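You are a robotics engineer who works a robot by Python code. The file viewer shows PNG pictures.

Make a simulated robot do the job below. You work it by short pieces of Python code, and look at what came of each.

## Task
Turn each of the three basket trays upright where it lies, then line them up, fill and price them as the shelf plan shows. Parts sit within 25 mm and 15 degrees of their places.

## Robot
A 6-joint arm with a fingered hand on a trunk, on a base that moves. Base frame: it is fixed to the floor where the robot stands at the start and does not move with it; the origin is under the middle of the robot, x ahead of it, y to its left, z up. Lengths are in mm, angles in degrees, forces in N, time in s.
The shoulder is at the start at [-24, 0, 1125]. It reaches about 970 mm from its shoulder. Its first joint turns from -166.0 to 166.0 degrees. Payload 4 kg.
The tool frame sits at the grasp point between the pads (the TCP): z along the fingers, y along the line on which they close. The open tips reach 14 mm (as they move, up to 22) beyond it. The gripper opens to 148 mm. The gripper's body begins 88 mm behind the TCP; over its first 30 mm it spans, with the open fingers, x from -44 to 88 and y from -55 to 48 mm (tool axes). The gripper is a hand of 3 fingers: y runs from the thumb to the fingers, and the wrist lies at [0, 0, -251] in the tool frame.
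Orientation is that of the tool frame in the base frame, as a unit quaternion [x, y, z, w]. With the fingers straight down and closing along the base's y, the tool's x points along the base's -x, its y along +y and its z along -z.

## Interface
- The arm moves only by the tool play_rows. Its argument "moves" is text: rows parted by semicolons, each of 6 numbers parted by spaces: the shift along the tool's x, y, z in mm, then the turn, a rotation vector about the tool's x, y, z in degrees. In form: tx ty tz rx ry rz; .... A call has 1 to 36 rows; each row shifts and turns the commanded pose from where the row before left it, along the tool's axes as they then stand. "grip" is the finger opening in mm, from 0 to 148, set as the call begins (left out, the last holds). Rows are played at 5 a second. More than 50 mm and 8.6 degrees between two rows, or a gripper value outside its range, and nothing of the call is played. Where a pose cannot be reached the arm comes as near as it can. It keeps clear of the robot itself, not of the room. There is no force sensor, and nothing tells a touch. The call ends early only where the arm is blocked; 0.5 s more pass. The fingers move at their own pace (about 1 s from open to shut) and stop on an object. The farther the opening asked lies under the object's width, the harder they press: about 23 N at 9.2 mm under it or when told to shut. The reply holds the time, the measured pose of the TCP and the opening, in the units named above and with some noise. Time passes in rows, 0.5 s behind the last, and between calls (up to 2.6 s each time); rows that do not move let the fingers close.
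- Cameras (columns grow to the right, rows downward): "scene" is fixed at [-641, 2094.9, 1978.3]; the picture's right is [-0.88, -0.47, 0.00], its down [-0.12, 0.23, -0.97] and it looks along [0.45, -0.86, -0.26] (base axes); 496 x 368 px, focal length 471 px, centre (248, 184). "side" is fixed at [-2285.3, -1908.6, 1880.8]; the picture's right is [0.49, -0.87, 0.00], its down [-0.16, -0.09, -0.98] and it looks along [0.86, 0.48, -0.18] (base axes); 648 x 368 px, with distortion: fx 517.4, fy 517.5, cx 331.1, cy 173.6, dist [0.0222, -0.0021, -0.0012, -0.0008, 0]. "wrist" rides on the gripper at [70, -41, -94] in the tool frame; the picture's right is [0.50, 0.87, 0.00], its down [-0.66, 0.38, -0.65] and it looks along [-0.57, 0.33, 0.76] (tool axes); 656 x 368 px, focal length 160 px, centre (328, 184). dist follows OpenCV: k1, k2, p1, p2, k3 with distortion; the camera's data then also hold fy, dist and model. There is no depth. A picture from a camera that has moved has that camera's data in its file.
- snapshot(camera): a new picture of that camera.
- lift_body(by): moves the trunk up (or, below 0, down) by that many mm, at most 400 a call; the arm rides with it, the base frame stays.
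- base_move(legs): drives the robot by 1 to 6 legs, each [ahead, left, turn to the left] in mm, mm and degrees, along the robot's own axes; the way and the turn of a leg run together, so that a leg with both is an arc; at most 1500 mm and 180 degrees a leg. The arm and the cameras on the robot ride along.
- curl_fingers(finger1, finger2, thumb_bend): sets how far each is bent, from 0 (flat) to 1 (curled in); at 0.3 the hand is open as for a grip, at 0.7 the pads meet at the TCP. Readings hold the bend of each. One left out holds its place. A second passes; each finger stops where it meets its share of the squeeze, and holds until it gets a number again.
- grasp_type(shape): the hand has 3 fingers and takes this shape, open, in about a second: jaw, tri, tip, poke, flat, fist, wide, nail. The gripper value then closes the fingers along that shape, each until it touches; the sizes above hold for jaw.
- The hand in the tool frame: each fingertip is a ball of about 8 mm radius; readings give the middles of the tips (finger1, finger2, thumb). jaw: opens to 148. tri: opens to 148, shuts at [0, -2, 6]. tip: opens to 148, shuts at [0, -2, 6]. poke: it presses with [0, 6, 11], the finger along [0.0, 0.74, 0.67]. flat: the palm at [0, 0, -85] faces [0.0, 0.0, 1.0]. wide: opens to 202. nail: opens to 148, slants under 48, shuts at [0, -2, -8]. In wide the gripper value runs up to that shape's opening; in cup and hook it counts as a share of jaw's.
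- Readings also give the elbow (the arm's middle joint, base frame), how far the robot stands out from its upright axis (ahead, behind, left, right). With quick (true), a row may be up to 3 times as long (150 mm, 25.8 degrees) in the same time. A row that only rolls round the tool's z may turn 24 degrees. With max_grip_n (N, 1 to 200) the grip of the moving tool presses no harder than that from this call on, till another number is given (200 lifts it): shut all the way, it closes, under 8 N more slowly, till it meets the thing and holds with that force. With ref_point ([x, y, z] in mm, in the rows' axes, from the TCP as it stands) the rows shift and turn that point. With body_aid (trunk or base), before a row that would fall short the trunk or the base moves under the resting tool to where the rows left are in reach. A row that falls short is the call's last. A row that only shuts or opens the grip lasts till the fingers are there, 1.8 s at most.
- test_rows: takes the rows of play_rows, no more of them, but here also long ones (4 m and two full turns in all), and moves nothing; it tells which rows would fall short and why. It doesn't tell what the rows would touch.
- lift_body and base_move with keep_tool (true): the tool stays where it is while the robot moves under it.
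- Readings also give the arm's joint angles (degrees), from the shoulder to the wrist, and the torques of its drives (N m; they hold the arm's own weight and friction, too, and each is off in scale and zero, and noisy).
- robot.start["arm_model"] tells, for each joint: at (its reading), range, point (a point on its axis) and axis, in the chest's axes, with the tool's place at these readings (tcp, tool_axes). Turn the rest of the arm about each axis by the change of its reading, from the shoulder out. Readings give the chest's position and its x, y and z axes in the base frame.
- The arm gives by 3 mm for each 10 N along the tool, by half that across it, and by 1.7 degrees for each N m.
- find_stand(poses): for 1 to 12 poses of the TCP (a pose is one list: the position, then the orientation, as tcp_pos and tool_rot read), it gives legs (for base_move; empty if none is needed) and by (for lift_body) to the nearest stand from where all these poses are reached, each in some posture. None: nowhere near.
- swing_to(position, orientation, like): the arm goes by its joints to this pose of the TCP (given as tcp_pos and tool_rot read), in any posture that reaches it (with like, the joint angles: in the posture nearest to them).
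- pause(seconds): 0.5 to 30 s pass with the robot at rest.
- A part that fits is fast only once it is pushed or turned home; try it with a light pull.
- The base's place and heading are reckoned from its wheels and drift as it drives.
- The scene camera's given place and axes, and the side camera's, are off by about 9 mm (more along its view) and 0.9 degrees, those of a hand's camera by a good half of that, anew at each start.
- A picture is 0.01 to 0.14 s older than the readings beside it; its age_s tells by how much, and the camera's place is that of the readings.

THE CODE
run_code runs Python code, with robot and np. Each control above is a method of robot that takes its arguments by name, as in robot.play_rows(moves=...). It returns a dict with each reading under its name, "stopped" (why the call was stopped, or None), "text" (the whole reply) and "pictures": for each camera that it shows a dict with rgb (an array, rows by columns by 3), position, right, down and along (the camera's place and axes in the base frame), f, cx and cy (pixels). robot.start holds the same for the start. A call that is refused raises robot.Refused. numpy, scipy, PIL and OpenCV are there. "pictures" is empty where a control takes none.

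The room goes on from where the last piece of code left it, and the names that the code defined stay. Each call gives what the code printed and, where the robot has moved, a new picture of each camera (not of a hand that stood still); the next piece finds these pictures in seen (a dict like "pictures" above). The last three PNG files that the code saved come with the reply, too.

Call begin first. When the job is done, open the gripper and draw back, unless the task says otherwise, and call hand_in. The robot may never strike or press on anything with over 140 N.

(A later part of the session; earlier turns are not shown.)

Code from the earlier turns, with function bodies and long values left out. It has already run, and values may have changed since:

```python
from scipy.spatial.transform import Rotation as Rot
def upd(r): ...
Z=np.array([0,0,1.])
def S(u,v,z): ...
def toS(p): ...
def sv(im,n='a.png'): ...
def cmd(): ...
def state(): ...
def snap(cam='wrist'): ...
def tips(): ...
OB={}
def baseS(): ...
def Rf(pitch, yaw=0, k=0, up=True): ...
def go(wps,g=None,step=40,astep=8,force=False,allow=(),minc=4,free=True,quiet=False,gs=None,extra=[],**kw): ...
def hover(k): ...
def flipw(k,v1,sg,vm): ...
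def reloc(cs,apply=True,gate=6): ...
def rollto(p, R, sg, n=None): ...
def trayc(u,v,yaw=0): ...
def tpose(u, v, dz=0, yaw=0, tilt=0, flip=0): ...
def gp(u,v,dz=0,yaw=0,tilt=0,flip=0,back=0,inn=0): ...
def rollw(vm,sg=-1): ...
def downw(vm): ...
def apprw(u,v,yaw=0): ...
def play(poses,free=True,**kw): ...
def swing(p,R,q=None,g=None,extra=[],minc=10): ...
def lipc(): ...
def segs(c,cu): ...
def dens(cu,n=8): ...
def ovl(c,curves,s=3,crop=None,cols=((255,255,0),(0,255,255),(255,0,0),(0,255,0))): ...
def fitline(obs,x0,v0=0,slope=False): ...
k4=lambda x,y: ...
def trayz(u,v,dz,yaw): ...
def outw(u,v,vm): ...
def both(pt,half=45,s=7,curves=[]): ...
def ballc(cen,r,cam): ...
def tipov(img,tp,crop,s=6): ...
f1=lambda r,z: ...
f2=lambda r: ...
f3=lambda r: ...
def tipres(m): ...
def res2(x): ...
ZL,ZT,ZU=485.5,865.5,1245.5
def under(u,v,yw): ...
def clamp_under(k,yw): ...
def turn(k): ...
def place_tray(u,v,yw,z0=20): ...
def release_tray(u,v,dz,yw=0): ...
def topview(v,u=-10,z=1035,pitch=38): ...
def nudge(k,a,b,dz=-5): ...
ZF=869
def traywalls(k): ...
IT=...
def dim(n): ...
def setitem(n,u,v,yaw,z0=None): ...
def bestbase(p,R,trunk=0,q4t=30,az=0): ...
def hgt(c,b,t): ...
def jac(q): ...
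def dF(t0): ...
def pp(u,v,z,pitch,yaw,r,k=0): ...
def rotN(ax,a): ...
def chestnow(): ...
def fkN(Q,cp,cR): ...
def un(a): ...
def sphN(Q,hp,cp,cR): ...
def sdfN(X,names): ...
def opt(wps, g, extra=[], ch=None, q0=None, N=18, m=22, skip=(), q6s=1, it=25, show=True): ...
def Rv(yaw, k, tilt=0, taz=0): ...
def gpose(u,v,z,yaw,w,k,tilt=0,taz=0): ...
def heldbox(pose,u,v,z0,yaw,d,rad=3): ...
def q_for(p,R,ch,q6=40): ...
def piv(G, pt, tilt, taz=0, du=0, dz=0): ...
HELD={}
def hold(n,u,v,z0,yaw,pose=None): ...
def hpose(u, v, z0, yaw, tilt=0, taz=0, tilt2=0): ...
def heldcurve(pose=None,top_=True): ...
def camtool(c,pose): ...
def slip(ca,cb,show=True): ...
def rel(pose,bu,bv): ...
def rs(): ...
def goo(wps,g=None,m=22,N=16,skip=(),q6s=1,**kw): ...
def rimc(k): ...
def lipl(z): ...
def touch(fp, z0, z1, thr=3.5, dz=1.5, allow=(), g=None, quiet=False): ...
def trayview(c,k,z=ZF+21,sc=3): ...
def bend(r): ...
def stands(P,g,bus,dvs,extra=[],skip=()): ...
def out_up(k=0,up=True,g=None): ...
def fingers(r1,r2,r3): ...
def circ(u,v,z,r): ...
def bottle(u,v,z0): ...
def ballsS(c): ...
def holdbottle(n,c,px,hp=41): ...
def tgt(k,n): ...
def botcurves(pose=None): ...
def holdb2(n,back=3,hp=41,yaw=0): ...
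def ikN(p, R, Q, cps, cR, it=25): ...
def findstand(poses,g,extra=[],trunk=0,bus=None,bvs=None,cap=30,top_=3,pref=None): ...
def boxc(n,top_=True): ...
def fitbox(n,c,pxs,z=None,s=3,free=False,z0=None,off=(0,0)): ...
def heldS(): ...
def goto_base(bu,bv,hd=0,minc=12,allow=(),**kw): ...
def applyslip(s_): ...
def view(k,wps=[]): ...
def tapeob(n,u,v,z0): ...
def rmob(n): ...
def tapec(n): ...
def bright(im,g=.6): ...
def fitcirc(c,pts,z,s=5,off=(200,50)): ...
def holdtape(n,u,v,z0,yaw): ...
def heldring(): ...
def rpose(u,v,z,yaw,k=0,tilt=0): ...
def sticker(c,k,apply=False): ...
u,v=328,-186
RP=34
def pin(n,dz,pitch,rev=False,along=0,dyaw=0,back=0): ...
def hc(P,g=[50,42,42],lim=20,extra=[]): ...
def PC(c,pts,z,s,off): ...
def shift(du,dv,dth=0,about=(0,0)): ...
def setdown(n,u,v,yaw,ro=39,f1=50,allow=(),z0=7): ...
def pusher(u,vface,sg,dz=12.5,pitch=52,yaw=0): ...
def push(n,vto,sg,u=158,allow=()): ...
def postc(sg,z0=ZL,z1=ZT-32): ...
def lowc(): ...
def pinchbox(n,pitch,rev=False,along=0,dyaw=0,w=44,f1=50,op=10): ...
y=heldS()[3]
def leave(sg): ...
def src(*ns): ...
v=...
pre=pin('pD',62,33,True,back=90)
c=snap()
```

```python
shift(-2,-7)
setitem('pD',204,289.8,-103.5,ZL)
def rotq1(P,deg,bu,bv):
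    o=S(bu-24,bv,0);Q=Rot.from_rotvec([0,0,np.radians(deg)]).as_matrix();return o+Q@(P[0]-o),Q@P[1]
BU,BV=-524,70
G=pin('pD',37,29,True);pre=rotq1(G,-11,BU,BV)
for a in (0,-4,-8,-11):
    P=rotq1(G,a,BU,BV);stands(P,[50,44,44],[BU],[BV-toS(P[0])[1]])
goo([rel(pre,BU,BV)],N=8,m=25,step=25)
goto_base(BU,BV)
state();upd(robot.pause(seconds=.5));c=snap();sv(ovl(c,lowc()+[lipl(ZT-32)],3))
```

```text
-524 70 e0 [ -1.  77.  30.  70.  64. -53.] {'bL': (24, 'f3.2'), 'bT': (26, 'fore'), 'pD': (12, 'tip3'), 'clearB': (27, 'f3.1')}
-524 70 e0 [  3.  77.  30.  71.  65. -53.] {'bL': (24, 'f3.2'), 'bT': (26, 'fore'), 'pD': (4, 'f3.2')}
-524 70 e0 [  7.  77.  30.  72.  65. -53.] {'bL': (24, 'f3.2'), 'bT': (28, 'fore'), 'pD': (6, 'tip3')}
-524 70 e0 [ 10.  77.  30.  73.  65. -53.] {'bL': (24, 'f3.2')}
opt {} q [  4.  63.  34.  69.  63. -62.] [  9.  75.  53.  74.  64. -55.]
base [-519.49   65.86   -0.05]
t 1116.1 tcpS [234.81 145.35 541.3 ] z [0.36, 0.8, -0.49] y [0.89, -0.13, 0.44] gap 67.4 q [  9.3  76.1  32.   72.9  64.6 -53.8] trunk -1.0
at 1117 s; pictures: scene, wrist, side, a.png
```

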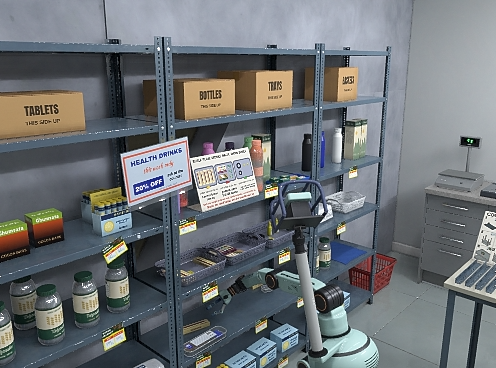

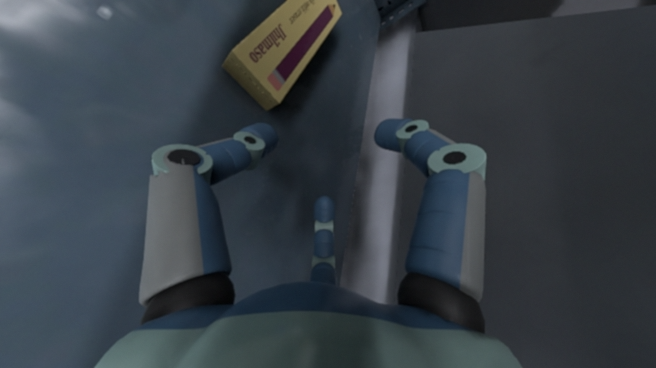

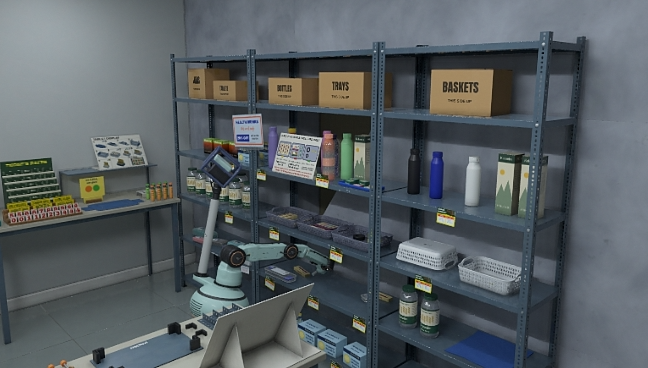

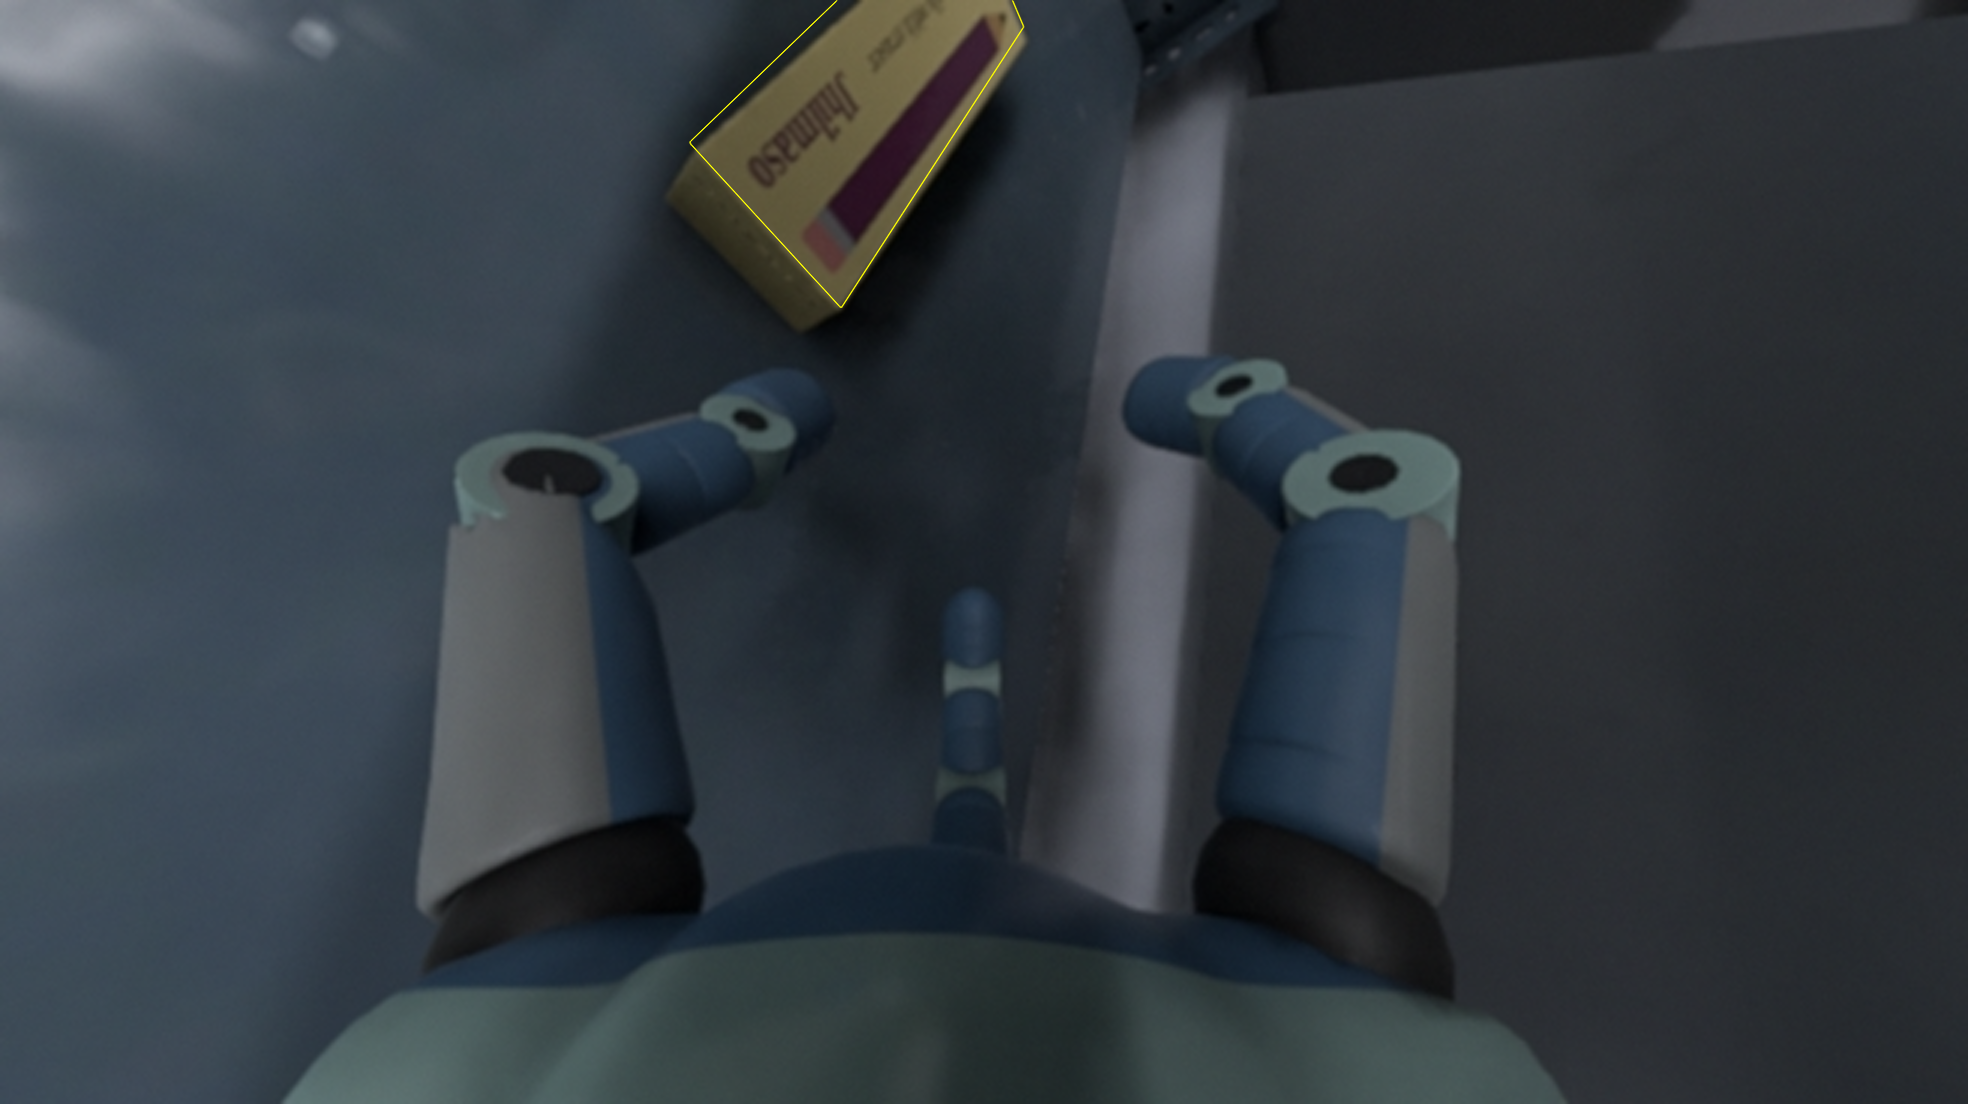

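```python
fitbox('pD',c,[(700,143),(842,305),(1026,40)])
goo([pin('pD',42,28,True,back=70),pin('pD',38,30,True,back=10)],N=10,m=18,step=20)
state();upd(robot.pause(seconds=.5));c=snap();sv(ovl(c,lowc()+[lipl(ZT-32)],3))
```

```text
pD [ 206.3  289.6 -104.7  179.    44. ] res 2.4
opt {'bT': '8 fore@9.0', 'pD': '13 tip2@9.0'} q [ -1.  73.  33.  71.  62. -56.] [  9.  76.  38.  78.  66. -53.]
t 1119.4 tcpS [202.75 282.37 539.8 ] z [0.22, 0.84, -0.5] y [0.9, 0.02, 0.44] gap 67.4 q [ -0.9  72.8  38.6  71.9  61.5 -57. ] trunk -1.0
at 1120 s; pictures: scene, wrist, side, a.png
```

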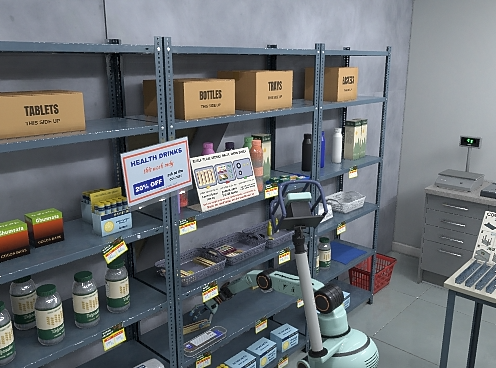

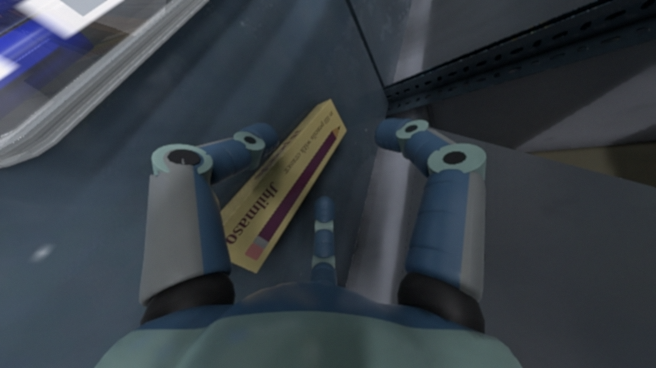

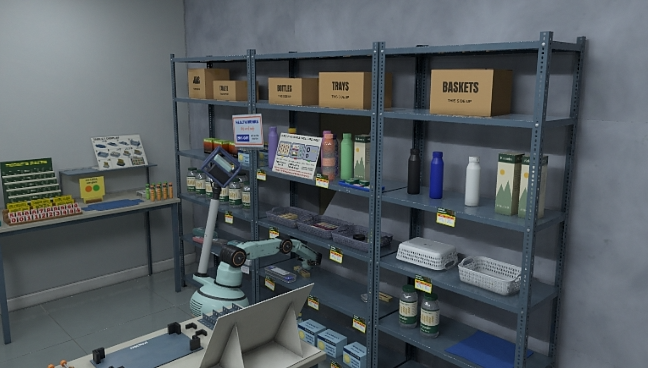

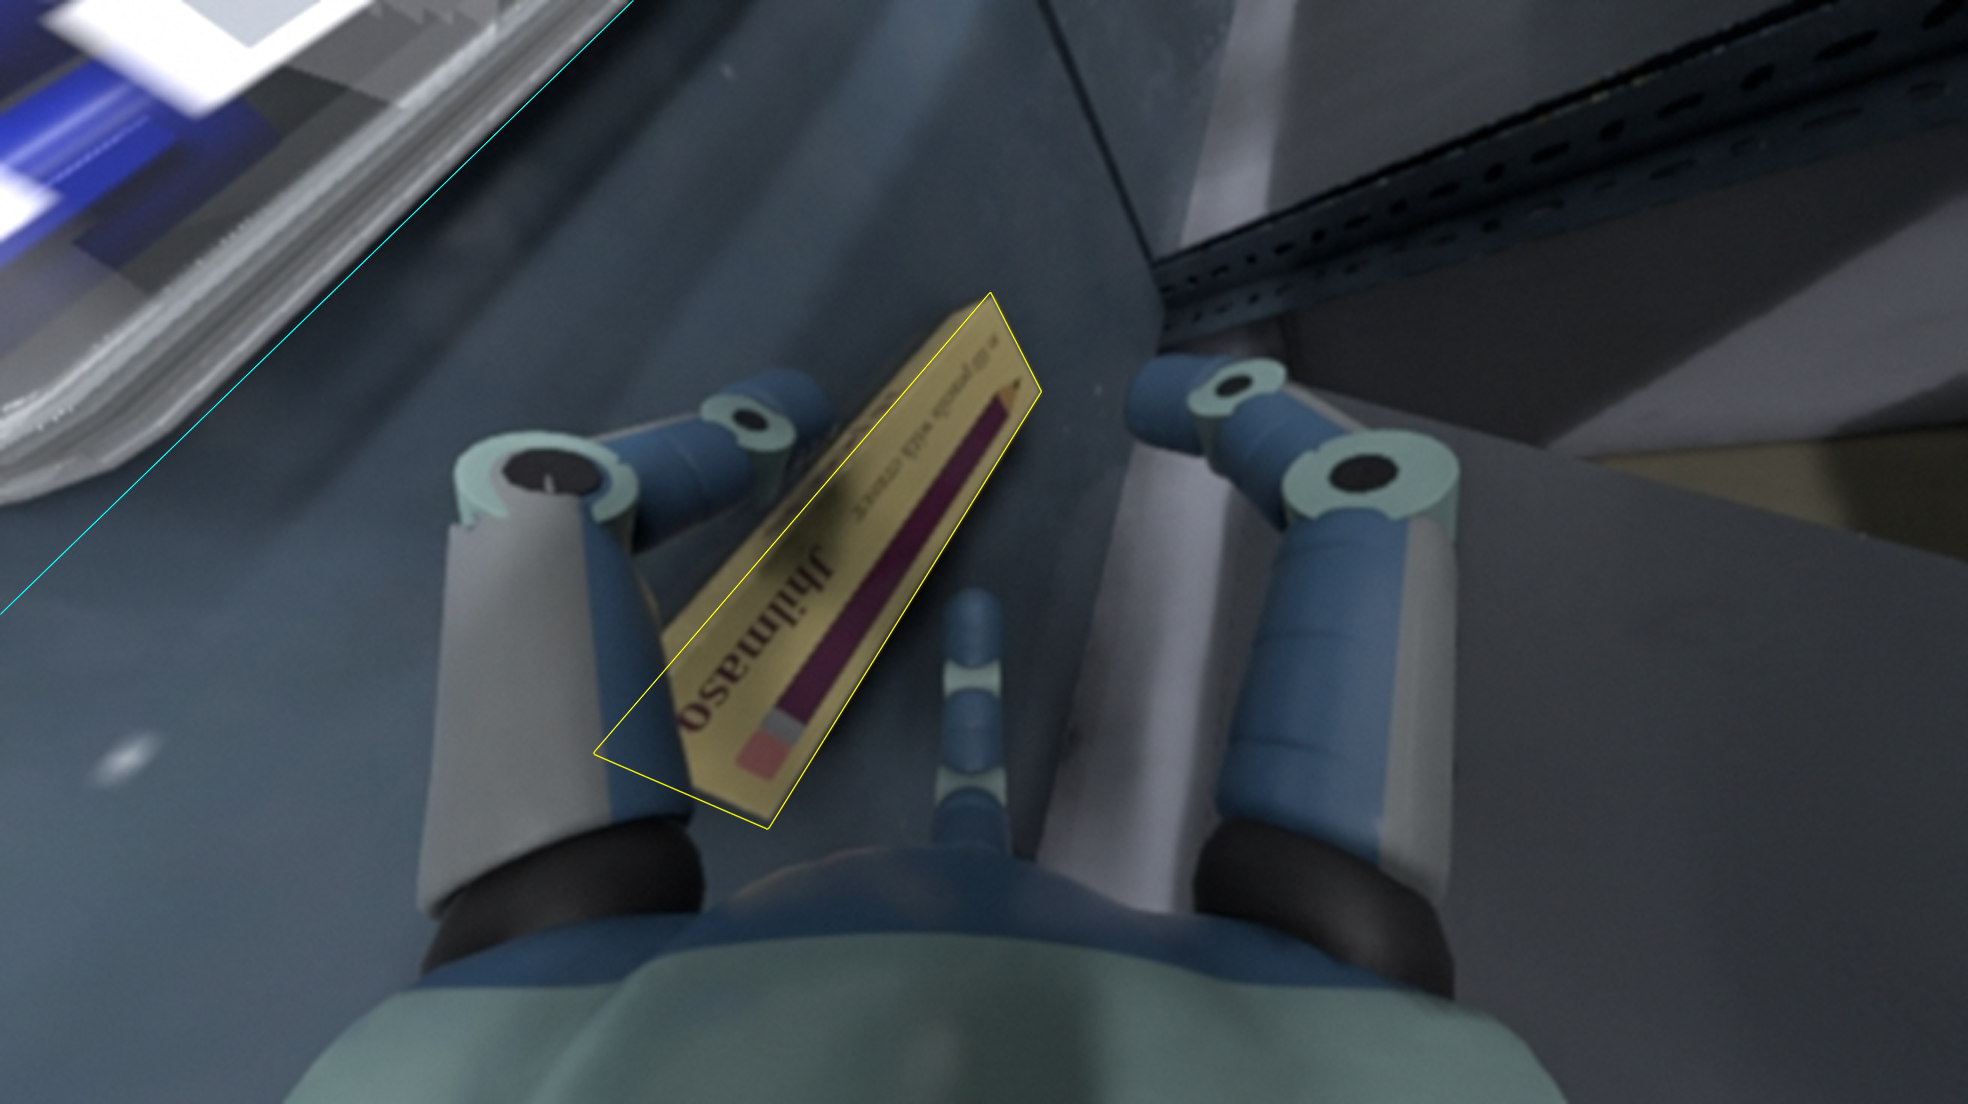

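```python
fitbox('pD',c,[(992,298),(1040,390),(767,820)])
c0,ca=pinchbox('pD',31,True)
P=cmd();go([(P[0]+14*Z,P[1])],step=7,extra=HELD['ex'],allow=('bL',))
upd(robot.pause(seconds=.5));cb=snap();s_=slip(ca,cb);print(heldS(),tips());state()
sv(ovl(cb,[heldcurve()],2))
```

```text
pD [ 206.1  289.9 -105.3  179.    44. ] res 1.6
chk n=3 err 0.0 dq 1 q4 33..36 q5 70..70 q6 60..60 q7 -54..-54 {'bL': '1 f2.2@2', 'bT': '18 fore@0', 'pD': '7 tip3@1'}
[[213.83 322.98 557.63]
 [240.58 277.15 493.8 ]
 [169.19 296.89 495.55]]
[[ 44.5  25.1   5.8]
 [-25.5  16.3   7.4]
 [ -0.5 -33.3   5.5]] [[213.74 322.94 557.63]
 [231.77 284.83 501.05]
 [177.4  296.22 499.32]]
slip n 59 shift [-3.14 -0.67 -2.75] turn [1.85 1.7  0.92]
chk n=2 err 0.0 dq 2 q4 33..36 q5 70..70 q6 60..60 q7 -55..-54 {'bL': '7 held@0', 'bT': '16 fore@1'}
slip n 53 shift [ 2.64 -1.48  4.25] turn [-0.23 -1.92  1.07]
[ 207.02  292.76  499.6  -104.4 ] [[ 44.5  25.1   5.8]
 [-26.4  17.3   7.3]
 [  0.1 -32.5   4.3]]
t 1125.8 tcpS [206.91 292.31 530.9 ] z [0.22, 0.83, -0.51] y [0.9, 0.02, 0.43] gap 56.3 q [ -2.   74.4  35.7  70.4  60.2 -54.3] trunk -1.0
at 1126 s; pictures: scene, wrist, side, a.png
```

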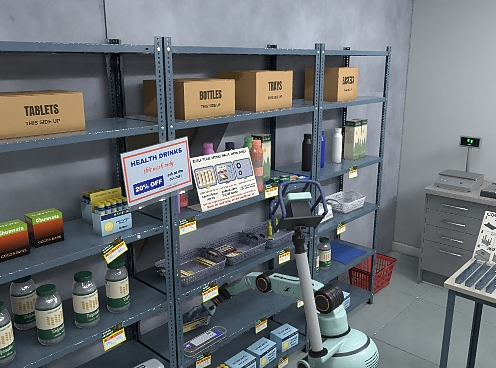

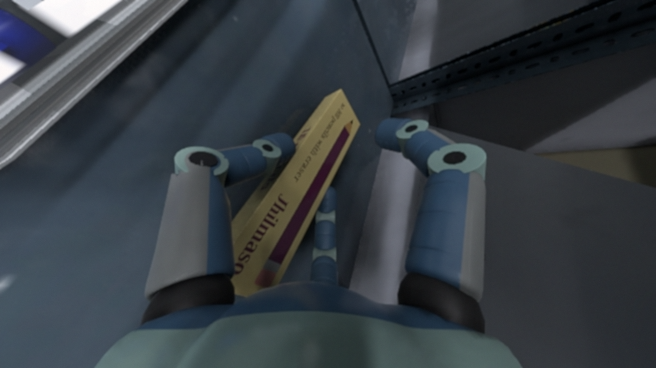

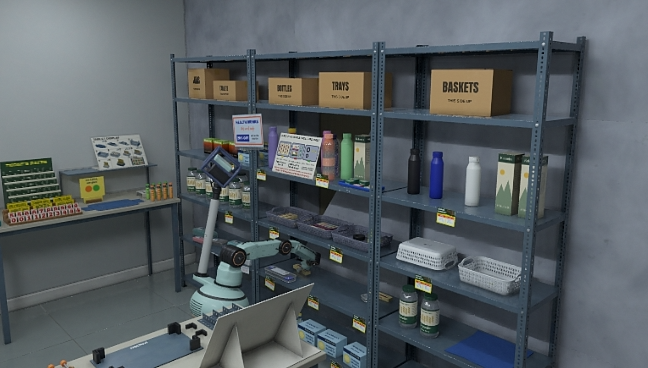

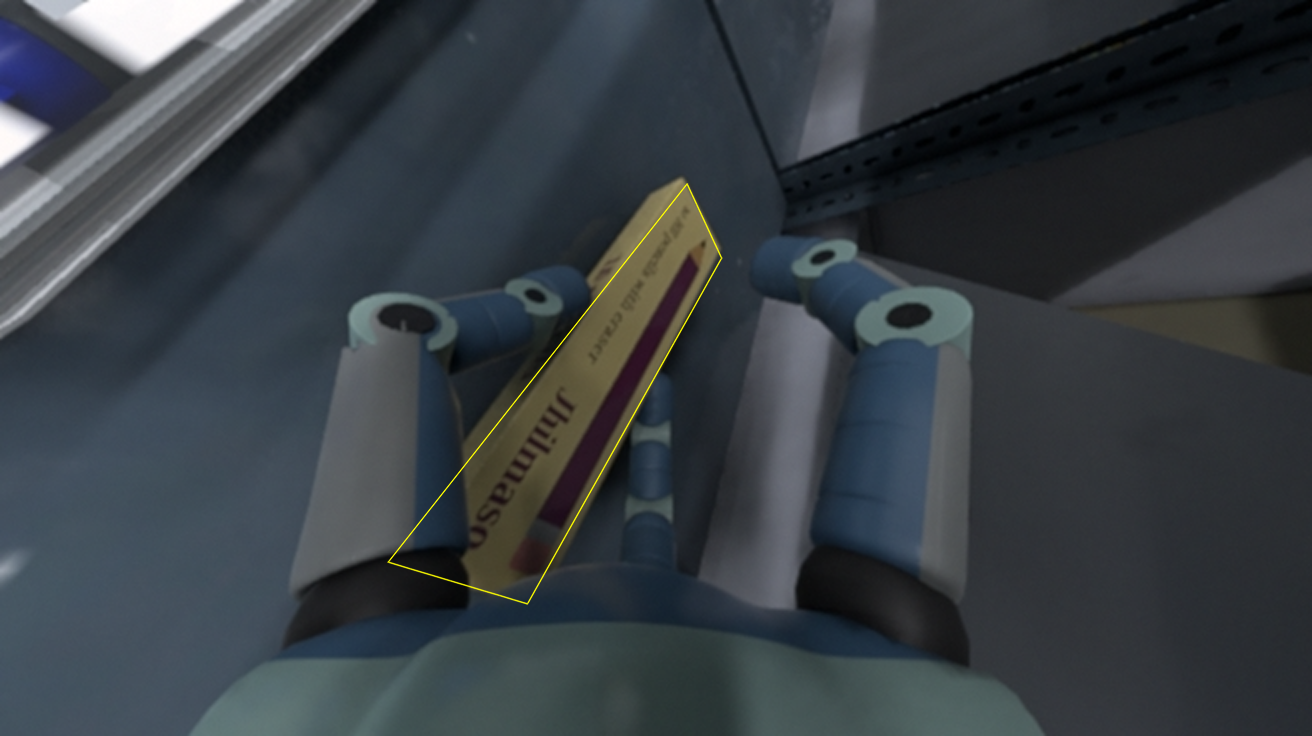

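```python
applyslip(s_*[1,1,0,0,0,1])
b=baseS();P=cmd()
goo([rotq1(P,-8,b[0],b[1]),rotq1(P,-17,b[0],b[1])],N=10,m=14,step=20,skip=('bL',))
print(heldS());state()
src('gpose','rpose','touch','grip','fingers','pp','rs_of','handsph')
```

```text
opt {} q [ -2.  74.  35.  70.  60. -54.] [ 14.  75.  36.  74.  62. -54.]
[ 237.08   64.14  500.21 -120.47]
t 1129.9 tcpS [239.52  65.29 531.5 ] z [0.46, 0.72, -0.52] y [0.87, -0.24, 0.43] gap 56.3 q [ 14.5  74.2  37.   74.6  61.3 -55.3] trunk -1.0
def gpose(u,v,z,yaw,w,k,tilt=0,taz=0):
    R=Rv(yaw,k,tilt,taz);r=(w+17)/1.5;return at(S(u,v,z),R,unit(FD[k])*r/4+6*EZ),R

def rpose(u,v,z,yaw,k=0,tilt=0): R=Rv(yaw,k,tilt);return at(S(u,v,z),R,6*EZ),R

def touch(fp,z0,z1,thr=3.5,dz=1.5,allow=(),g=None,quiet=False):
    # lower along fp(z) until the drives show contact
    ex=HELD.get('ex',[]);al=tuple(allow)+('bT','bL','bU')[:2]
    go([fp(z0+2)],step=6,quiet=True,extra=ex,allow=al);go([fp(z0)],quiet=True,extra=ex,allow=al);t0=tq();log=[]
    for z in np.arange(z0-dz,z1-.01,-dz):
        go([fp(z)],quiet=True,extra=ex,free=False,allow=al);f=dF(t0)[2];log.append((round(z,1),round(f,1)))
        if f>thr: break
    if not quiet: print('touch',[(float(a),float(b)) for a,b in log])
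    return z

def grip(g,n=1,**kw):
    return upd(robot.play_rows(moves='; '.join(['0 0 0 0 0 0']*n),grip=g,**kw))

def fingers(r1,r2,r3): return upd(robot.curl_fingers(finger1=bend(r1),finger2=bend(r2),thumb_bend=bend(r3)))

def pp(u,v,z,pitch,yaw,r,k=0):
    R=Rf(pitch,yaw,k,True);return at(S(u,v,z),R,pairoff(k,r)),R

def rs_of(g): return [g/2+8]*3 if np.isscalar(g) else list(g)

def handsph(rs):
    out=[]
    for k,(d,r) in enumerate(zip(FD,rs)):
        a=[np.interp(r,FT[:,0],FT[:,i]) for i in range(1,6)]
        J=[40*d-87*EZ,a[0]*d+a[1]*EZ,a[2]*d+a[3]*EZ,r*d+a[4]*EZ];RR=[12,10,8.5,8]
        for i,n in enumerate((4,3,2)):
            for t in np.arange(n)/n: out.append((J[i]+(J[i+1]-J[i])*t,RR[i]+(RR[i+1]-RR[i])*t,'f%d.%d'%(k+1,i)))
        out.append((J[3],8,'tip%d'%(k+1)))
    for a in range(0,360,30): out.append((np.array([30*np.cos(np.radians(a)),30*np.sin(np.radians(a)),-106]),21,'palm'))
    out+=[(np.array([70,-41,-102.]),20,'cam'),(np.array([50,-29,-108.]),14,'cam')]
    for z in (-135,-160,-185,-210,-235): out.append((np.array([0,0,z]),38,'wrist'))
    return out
at 1130 s; pictures: scene, wrist, side
```

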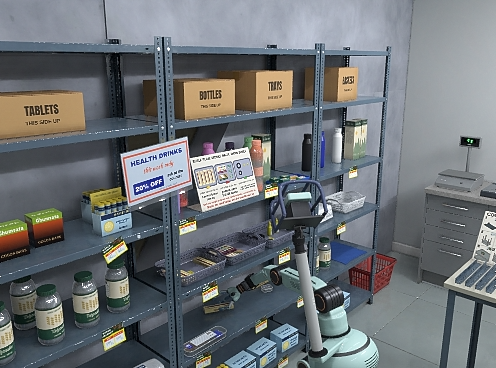

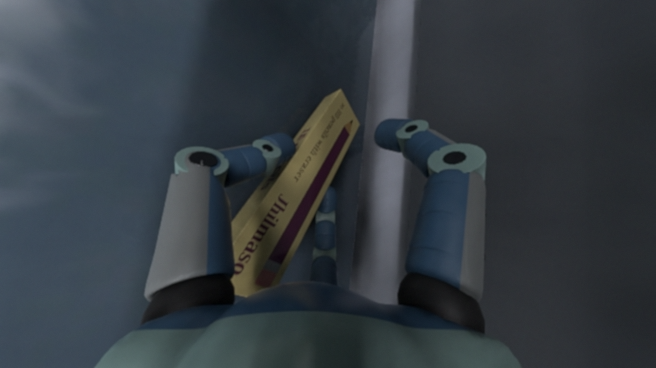

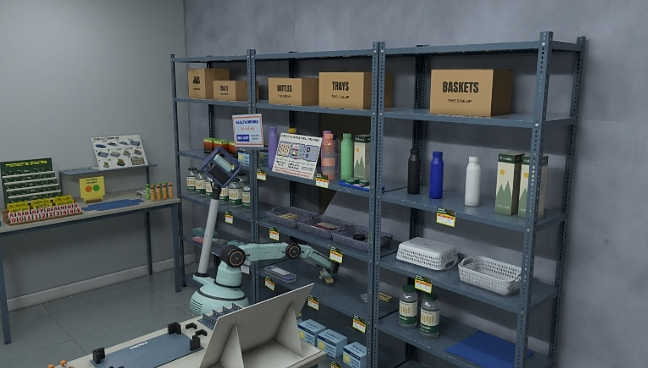

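```python
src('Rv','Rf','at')
for k in range(3):
  for yaw in (0,180):
    print('k',k,'yaw',yaw)
    stands(gpose(45,40,ZL+12.5,yaw,44,k),[48]*3,[-660],[0],skip=('bL',))
    stands(gpose(158,305,ZF+14,yaw+90,44,k),[44]*3,[-480],[0],skip=('bT',))
```

```text
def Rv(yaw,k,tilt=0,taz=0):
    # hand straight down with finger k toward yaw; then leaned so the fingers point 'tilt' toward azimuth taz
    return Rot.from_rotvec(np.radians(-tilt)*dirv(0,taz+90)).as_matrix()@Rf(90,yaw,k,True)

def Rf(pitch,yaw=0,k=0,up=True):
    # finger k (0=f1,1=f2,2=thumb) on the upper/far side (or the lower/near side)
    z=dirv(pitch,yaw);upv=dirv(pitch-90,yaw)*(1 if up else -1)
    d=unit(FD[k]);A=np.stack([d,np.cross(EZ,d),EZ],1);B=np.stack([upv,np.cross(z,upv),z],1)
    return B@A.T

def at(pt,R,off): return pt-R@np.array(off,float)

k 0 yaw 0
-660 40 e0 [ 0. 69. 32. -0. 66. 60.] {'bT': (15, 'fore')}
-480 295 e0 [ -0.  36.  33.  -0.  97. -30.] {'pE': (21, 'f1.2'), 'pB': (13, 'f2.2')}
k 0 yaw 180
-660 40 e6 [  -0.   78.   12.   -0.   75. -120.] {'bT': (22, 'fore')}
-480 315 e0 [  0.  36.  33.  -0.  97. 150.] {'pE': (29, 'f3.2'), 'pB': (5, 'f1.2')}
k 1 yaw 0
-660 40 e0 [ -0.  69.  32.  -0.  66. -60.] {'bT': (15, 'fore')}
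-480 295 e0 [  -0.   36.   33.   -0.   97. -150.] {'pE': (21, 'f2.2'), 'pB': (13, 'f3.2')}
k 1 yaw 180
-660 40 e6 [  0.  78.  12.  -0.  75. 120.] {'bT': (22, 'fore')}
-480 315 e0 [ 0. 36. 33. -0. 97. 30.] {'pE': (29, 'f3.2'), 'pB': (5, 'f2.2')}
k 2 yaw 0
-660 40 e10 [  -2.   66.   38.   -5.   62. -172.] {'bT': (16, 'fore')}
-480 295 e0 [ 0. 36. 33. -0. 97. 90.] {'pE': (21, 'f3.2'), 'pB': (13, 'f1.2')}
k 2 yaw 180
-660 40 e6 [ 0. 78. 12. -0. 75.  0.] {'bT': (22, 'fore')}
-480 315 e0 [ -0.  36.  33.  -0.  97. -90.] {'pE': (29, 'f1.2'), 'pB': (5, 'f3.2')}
at 1130 s; pictures: none, as the robot has not moved
```

```python
stands(hpose(36,30,ZL+2,-90),rs(),[-660,-680],[-100,-60,0],HELD['ex'],skip=('bL',))
for dz in (12.5,36): stands(gpose(36,30,ZL+dz,0,44,0),[50]*3,[-660,-675,-690],[-60],skip=('bL',))
goto_base(-672,0,allow=('bL',))
print(heldS())
```

```text
-660 -68 e10 [  9.  86.  12.  61.  83. -53.] {}
-660 -28 e14 [ 12.  86.  12.  61.  85. -54.] {}
-660 32 e23 [ 16.  86.  12.  60.  88. -56.] {}
-680 -68 e21 [  9.  86.  12.  61.  82. -52.] {}
-680 -28 e25 [ 12.  86.  12.  61.  84. -54.] {}
-680 32 e34 [ 16.  86.  12.  60.  86. -56.] {}
-660 -30 e0 [-5. 66. 37. -1. 63. 65.] {'bT': (16, 'fore')}
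-675 -30 e0 [-5. 74. 21. -1. 72. 65.] {'bT': (24, 'fore')}
-690 -30 e8 [-5. 78. 12. -1. 75. 65.] {}
-660 -30 e0 [-5. 63. 39. -1. 64. 65.] {'bT': (-4, 'fore')}
-675 -30 e0 [-5. 70. 25. -1. 71. 65.] {'bT': (1, 'fore')}
-690 -30 e6 [-5. 76. 12. -1. 77. 65.] {'bT': (9, 'fore')}
base [-677.16    2.62   -0.45]
[  78.2    -1.27  501.21 -120.61]
at 1132 s; pictures: scene, wrist, side
```

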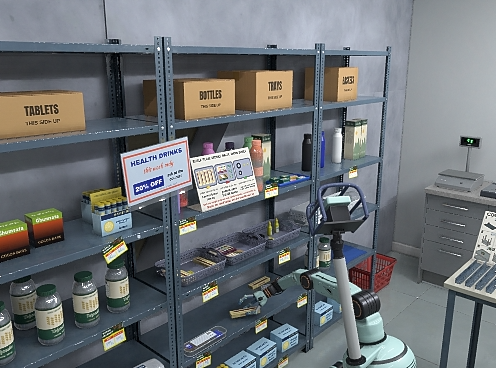

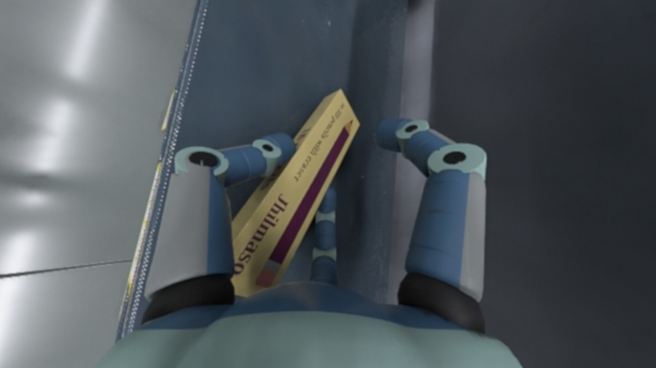

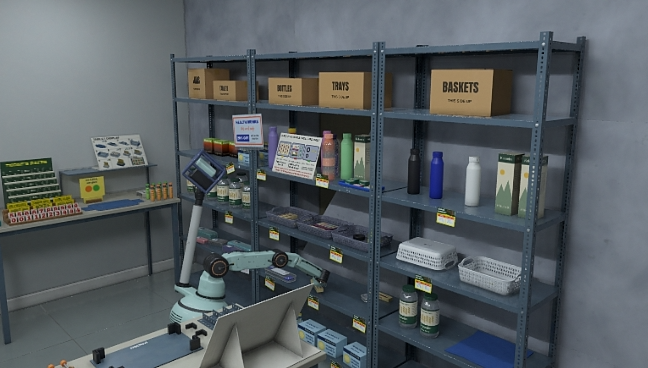

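```python
goto_base(-618,-15,keep_tool=True)
print(heldS())
goo([hpose(37,55,ZL+14,-91)],N=10,m=18,step=20,astep=6,skip=('bL',))
state();upd(robot.pause(seconds=.5));c=snap();sv(ovl(c,[heldcurve()]+lowc(),3))
```

```text
base [-615.12  -14.43   -0.45]
[  79.08    1.24  501.51 -120.56]
opt {} q [ 11.  62.  42.  63.  58. -74.] [ 14.  72.  66.  84.  79. -68.]
t 1136.2 tcpS [ 41.33  56.17 529.2 ] z [0.04, 0.86, -0.51] y [0.88, 0.21, 0.43] gap 56.3 q [ 11.4  72.8  40.4  62.7  79.7 -67. ] trunk -1.0
at 1137 s; pictures: scene, wrist, side, a.png
```

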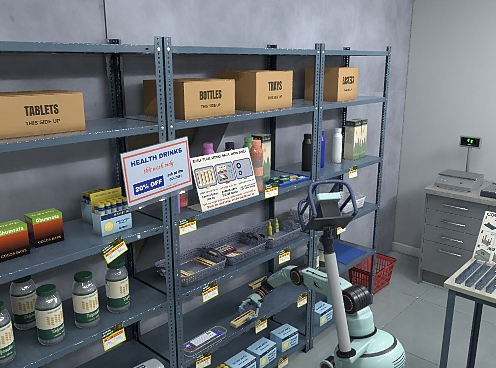

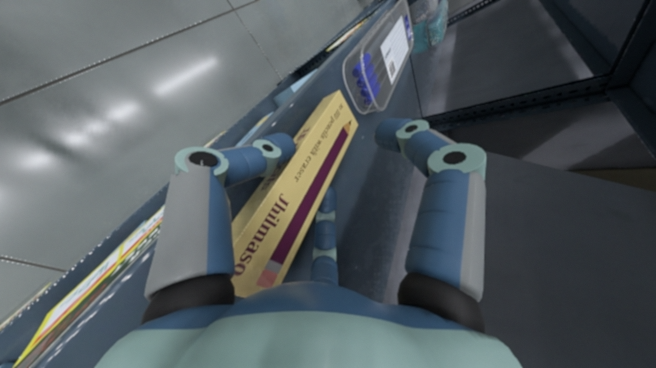

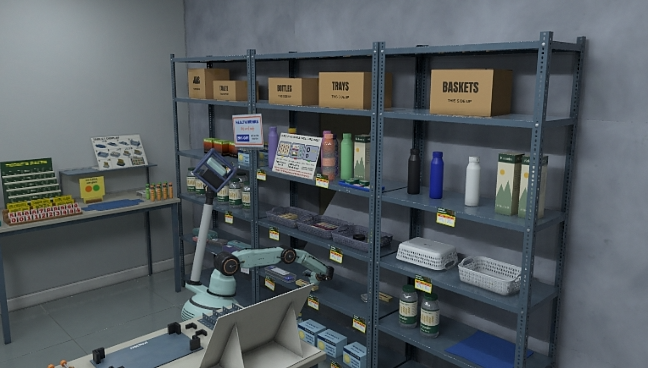

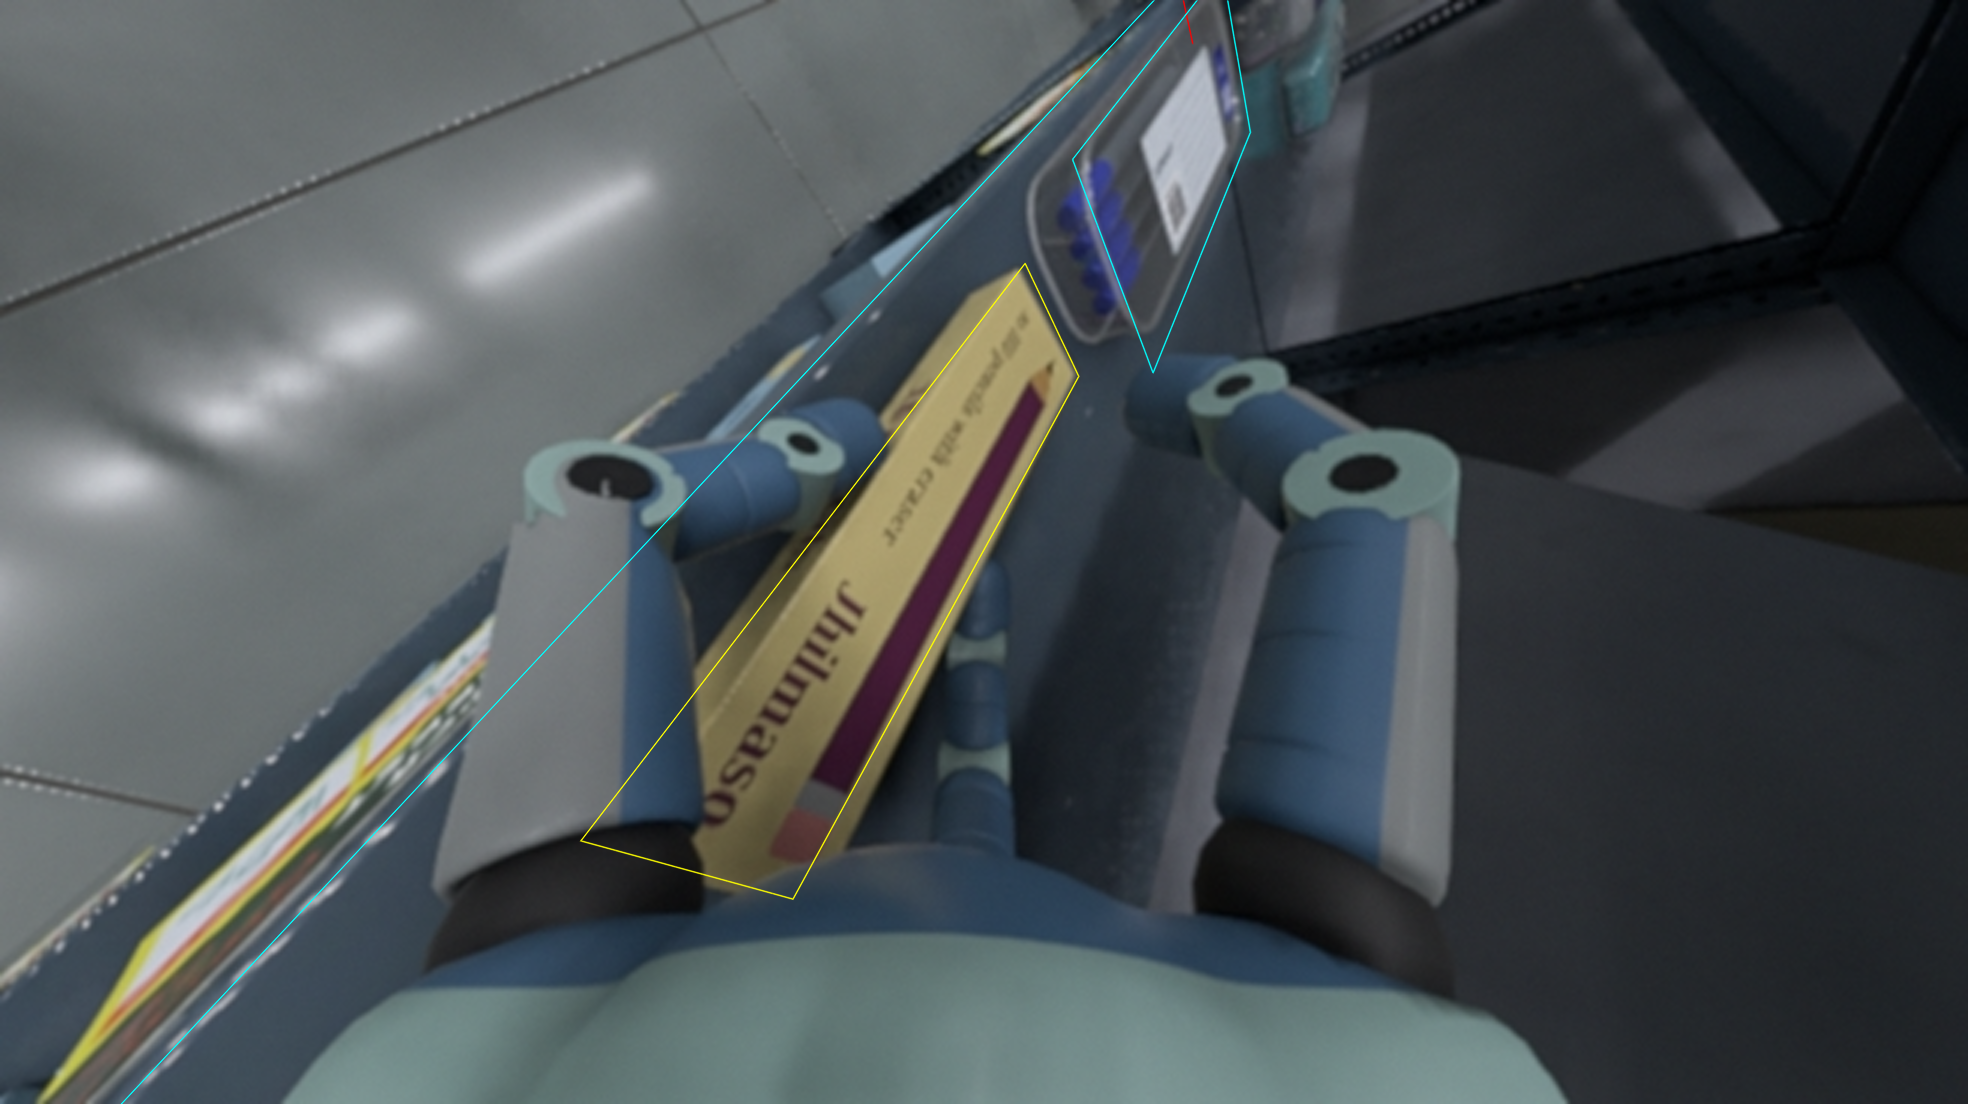

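```python
z=touch(lambda z:hpose(36,55,z,-92),ZL+6,ZL-4,thr=2.5)
E=hpose(36,55,z+1.5,-92);go([E],quiet=True,free=False,allow=('bL',))
fingers(50,42,42);HELD.clear();setitem('pD',37,55,-90.5,ZL)
go([(E[0]+27*Z,E[1])],step=9,allow=('pD','bL'),quiet=True)
upd(robot.pause(seconds=.5));c=snap();sv(ovl(c,lowc(),3))
```

```text
touch [(490.0, -0.1), (488.5, -0.1), (487.0, 0.0), (485.5, -0.1), (484.0, 0.1), (482.5, 3.2)]
at 1144 s; pictures: scene, wrist, side, a.png
```

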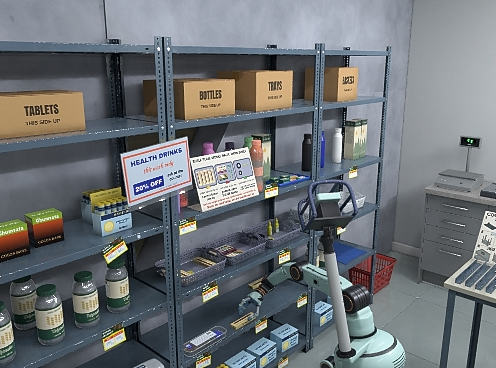

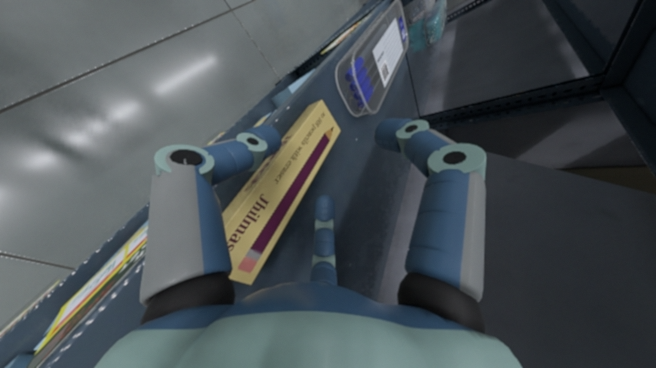

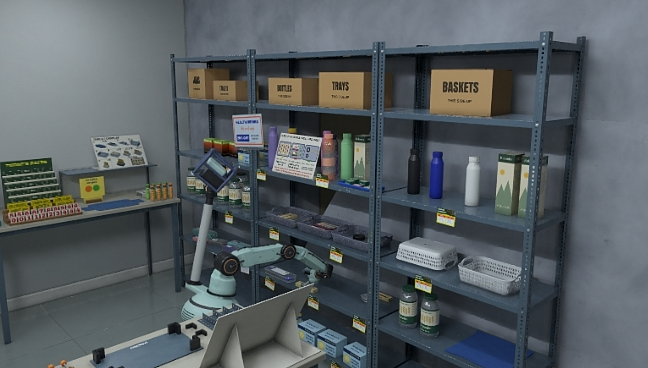

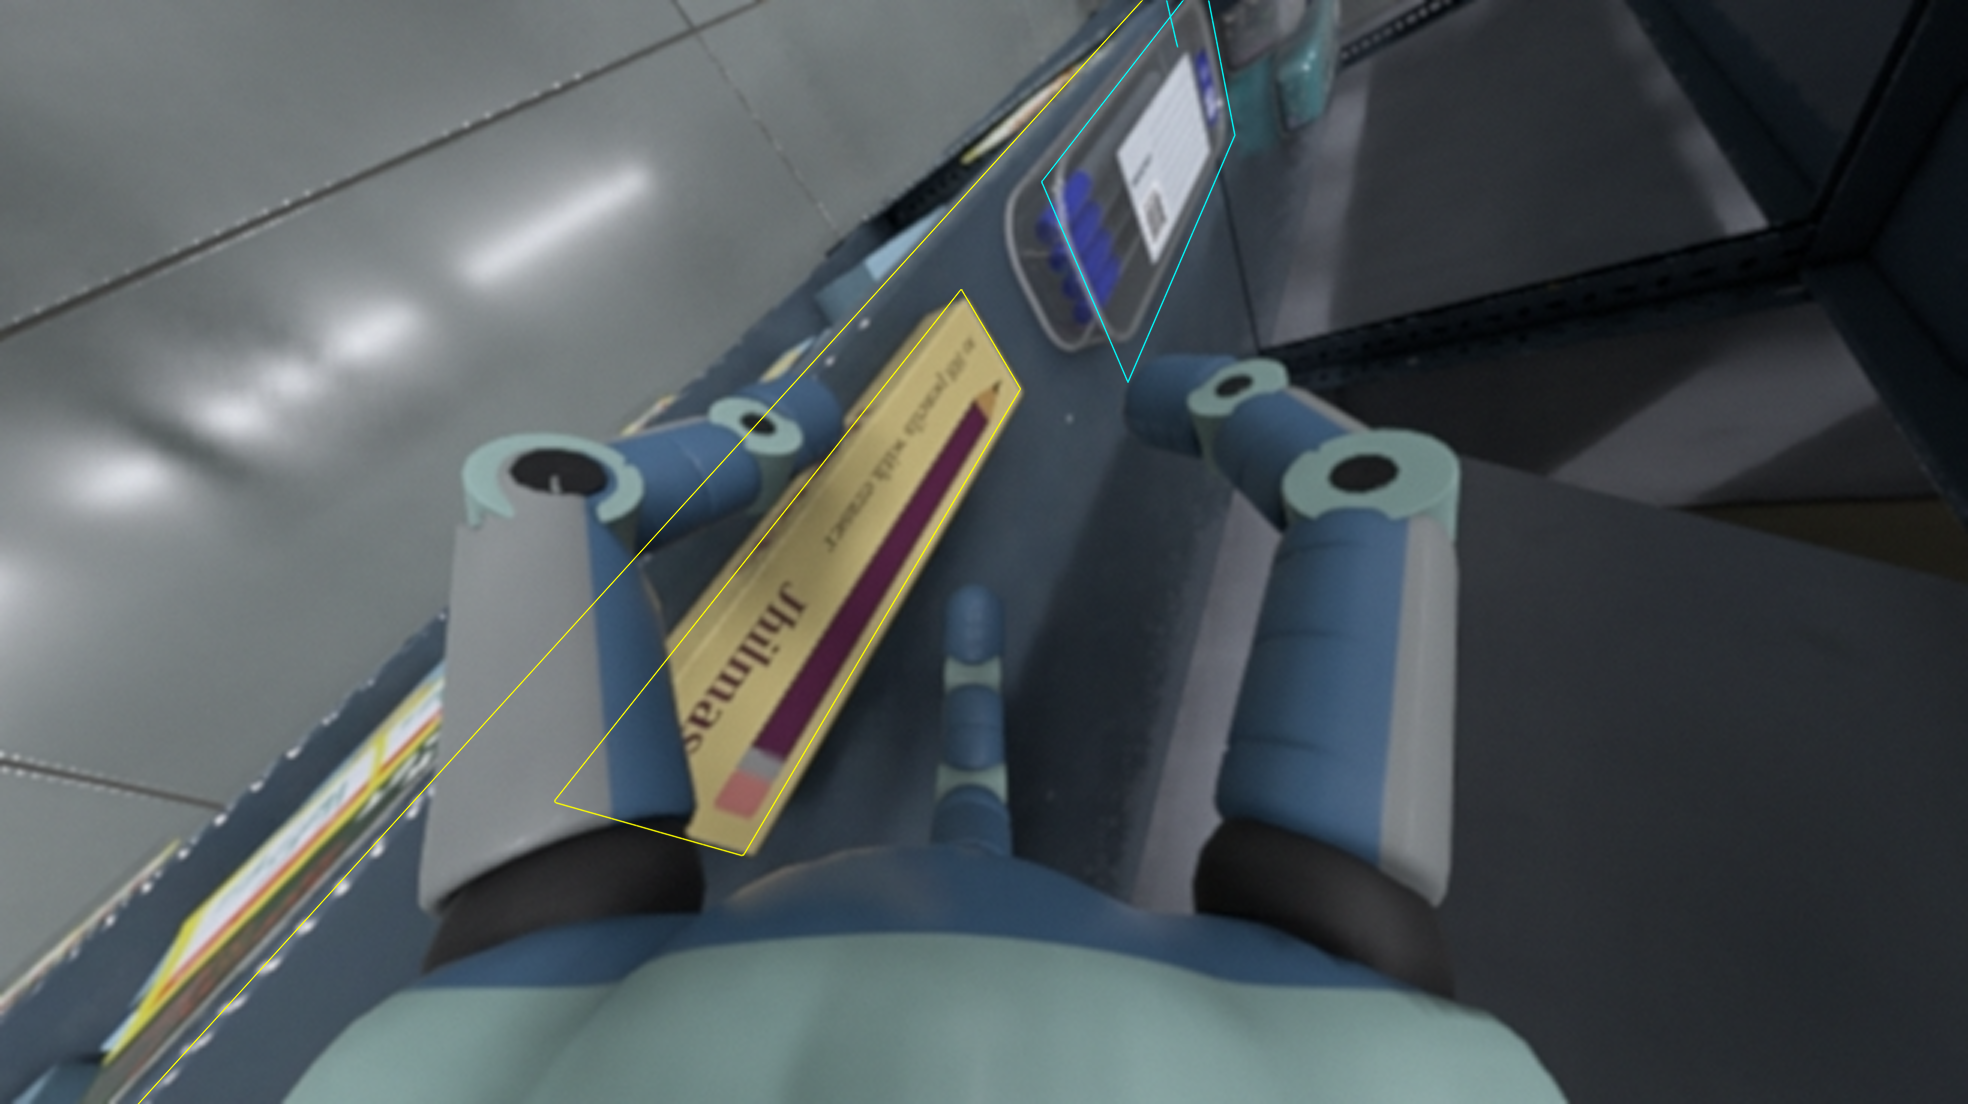

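```python
fitbox('pD',c,[(963,298),(1022,392),(752,855)])
goto_base(-672,45)
u,v,y=IT['pD']
H=gpose(u,v,ZL+38,y+90,44,0,tilt=12)
stands(H,[52]*3,[baseS()[0]],[baseS()[1]-toS(H[0])[1]])
goo([pp(-40,40,ZL+70,55,45,RP),gpose(u-40,v,ZL+55,y+90,44,0,tilt=18),H],g=88,N=16,m=20,step=25)
state();upd(robot.pause(seconds=.5));c=snap();sv(ovl(c,lowc(),3))
```

```text
pD [ 39.4  54.6 -90.3 179.   44. ] res 1.1
Traceback (most recent call last):
  File "code215", line 2, in <module>
    goto_base(-672,45)
    ~~~~~~~~~^^^^^^^^^
  File "code138", line 8, in goto_base
    if best: raise RuntimeError('base sweep %s'%best)
             ^^^^^^^^^^^^^^^^^^^^^^^^^^^^^^^^^^^^^^^^
RuntimeError: base sweep {'pD': (np.float64(7.5), 'f2.2', np.float64(1.0))}
at 1144 s; pictures: none, as the robot has not moved
```

```python
P=cmd();go([(P[0]+25*Z,P[1])],step=15,quiet=True)
goto_base(-672,45)
u,v,y=IT['pD']
H=gpose(u,v,ZL+38,y+90,44,0,tilt=12)
stands(H,[52]*3,[baseS()[0]],[baseS()[1]-toS(H[0])[1]])
goo([pp(-40,40,ZL+70,55,45,RP),gpose(u-40,v,ZL+55,y+90,44,0,tilt=18),H],g=88,N=16,m=20,step=25)
state();upd(robot.pause(seconds=.5));c=snap();sv(ovl(c,lowc(),3))
```

```text
base [-676.95   40.03   -0.35]
-676.9544081378706 40 e0 [-1. 56. 57. -1. 42. 62.] {'bL': (22, 'tip2'), 'bT': (25, 'fore'), 'pD': (9, 'tip2')}
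opt {'pD': '9 tip2@15.0'} q [ -2.  54.  50.  -1.  41. -68.] [11. 65. 59. 63. 78. 62.]
t 1149.9 tcpS [ 27.    54.84 526.5 ] z [0.21, 0.0, -0.98] y [0.48, -0.87, 0.1] gap 86.8 q [-1.6 54.5 59.  -0.4 40.3 61.8] trunk 0.0
at 1150 s; pictures: scene, wrist, side, a.png
```

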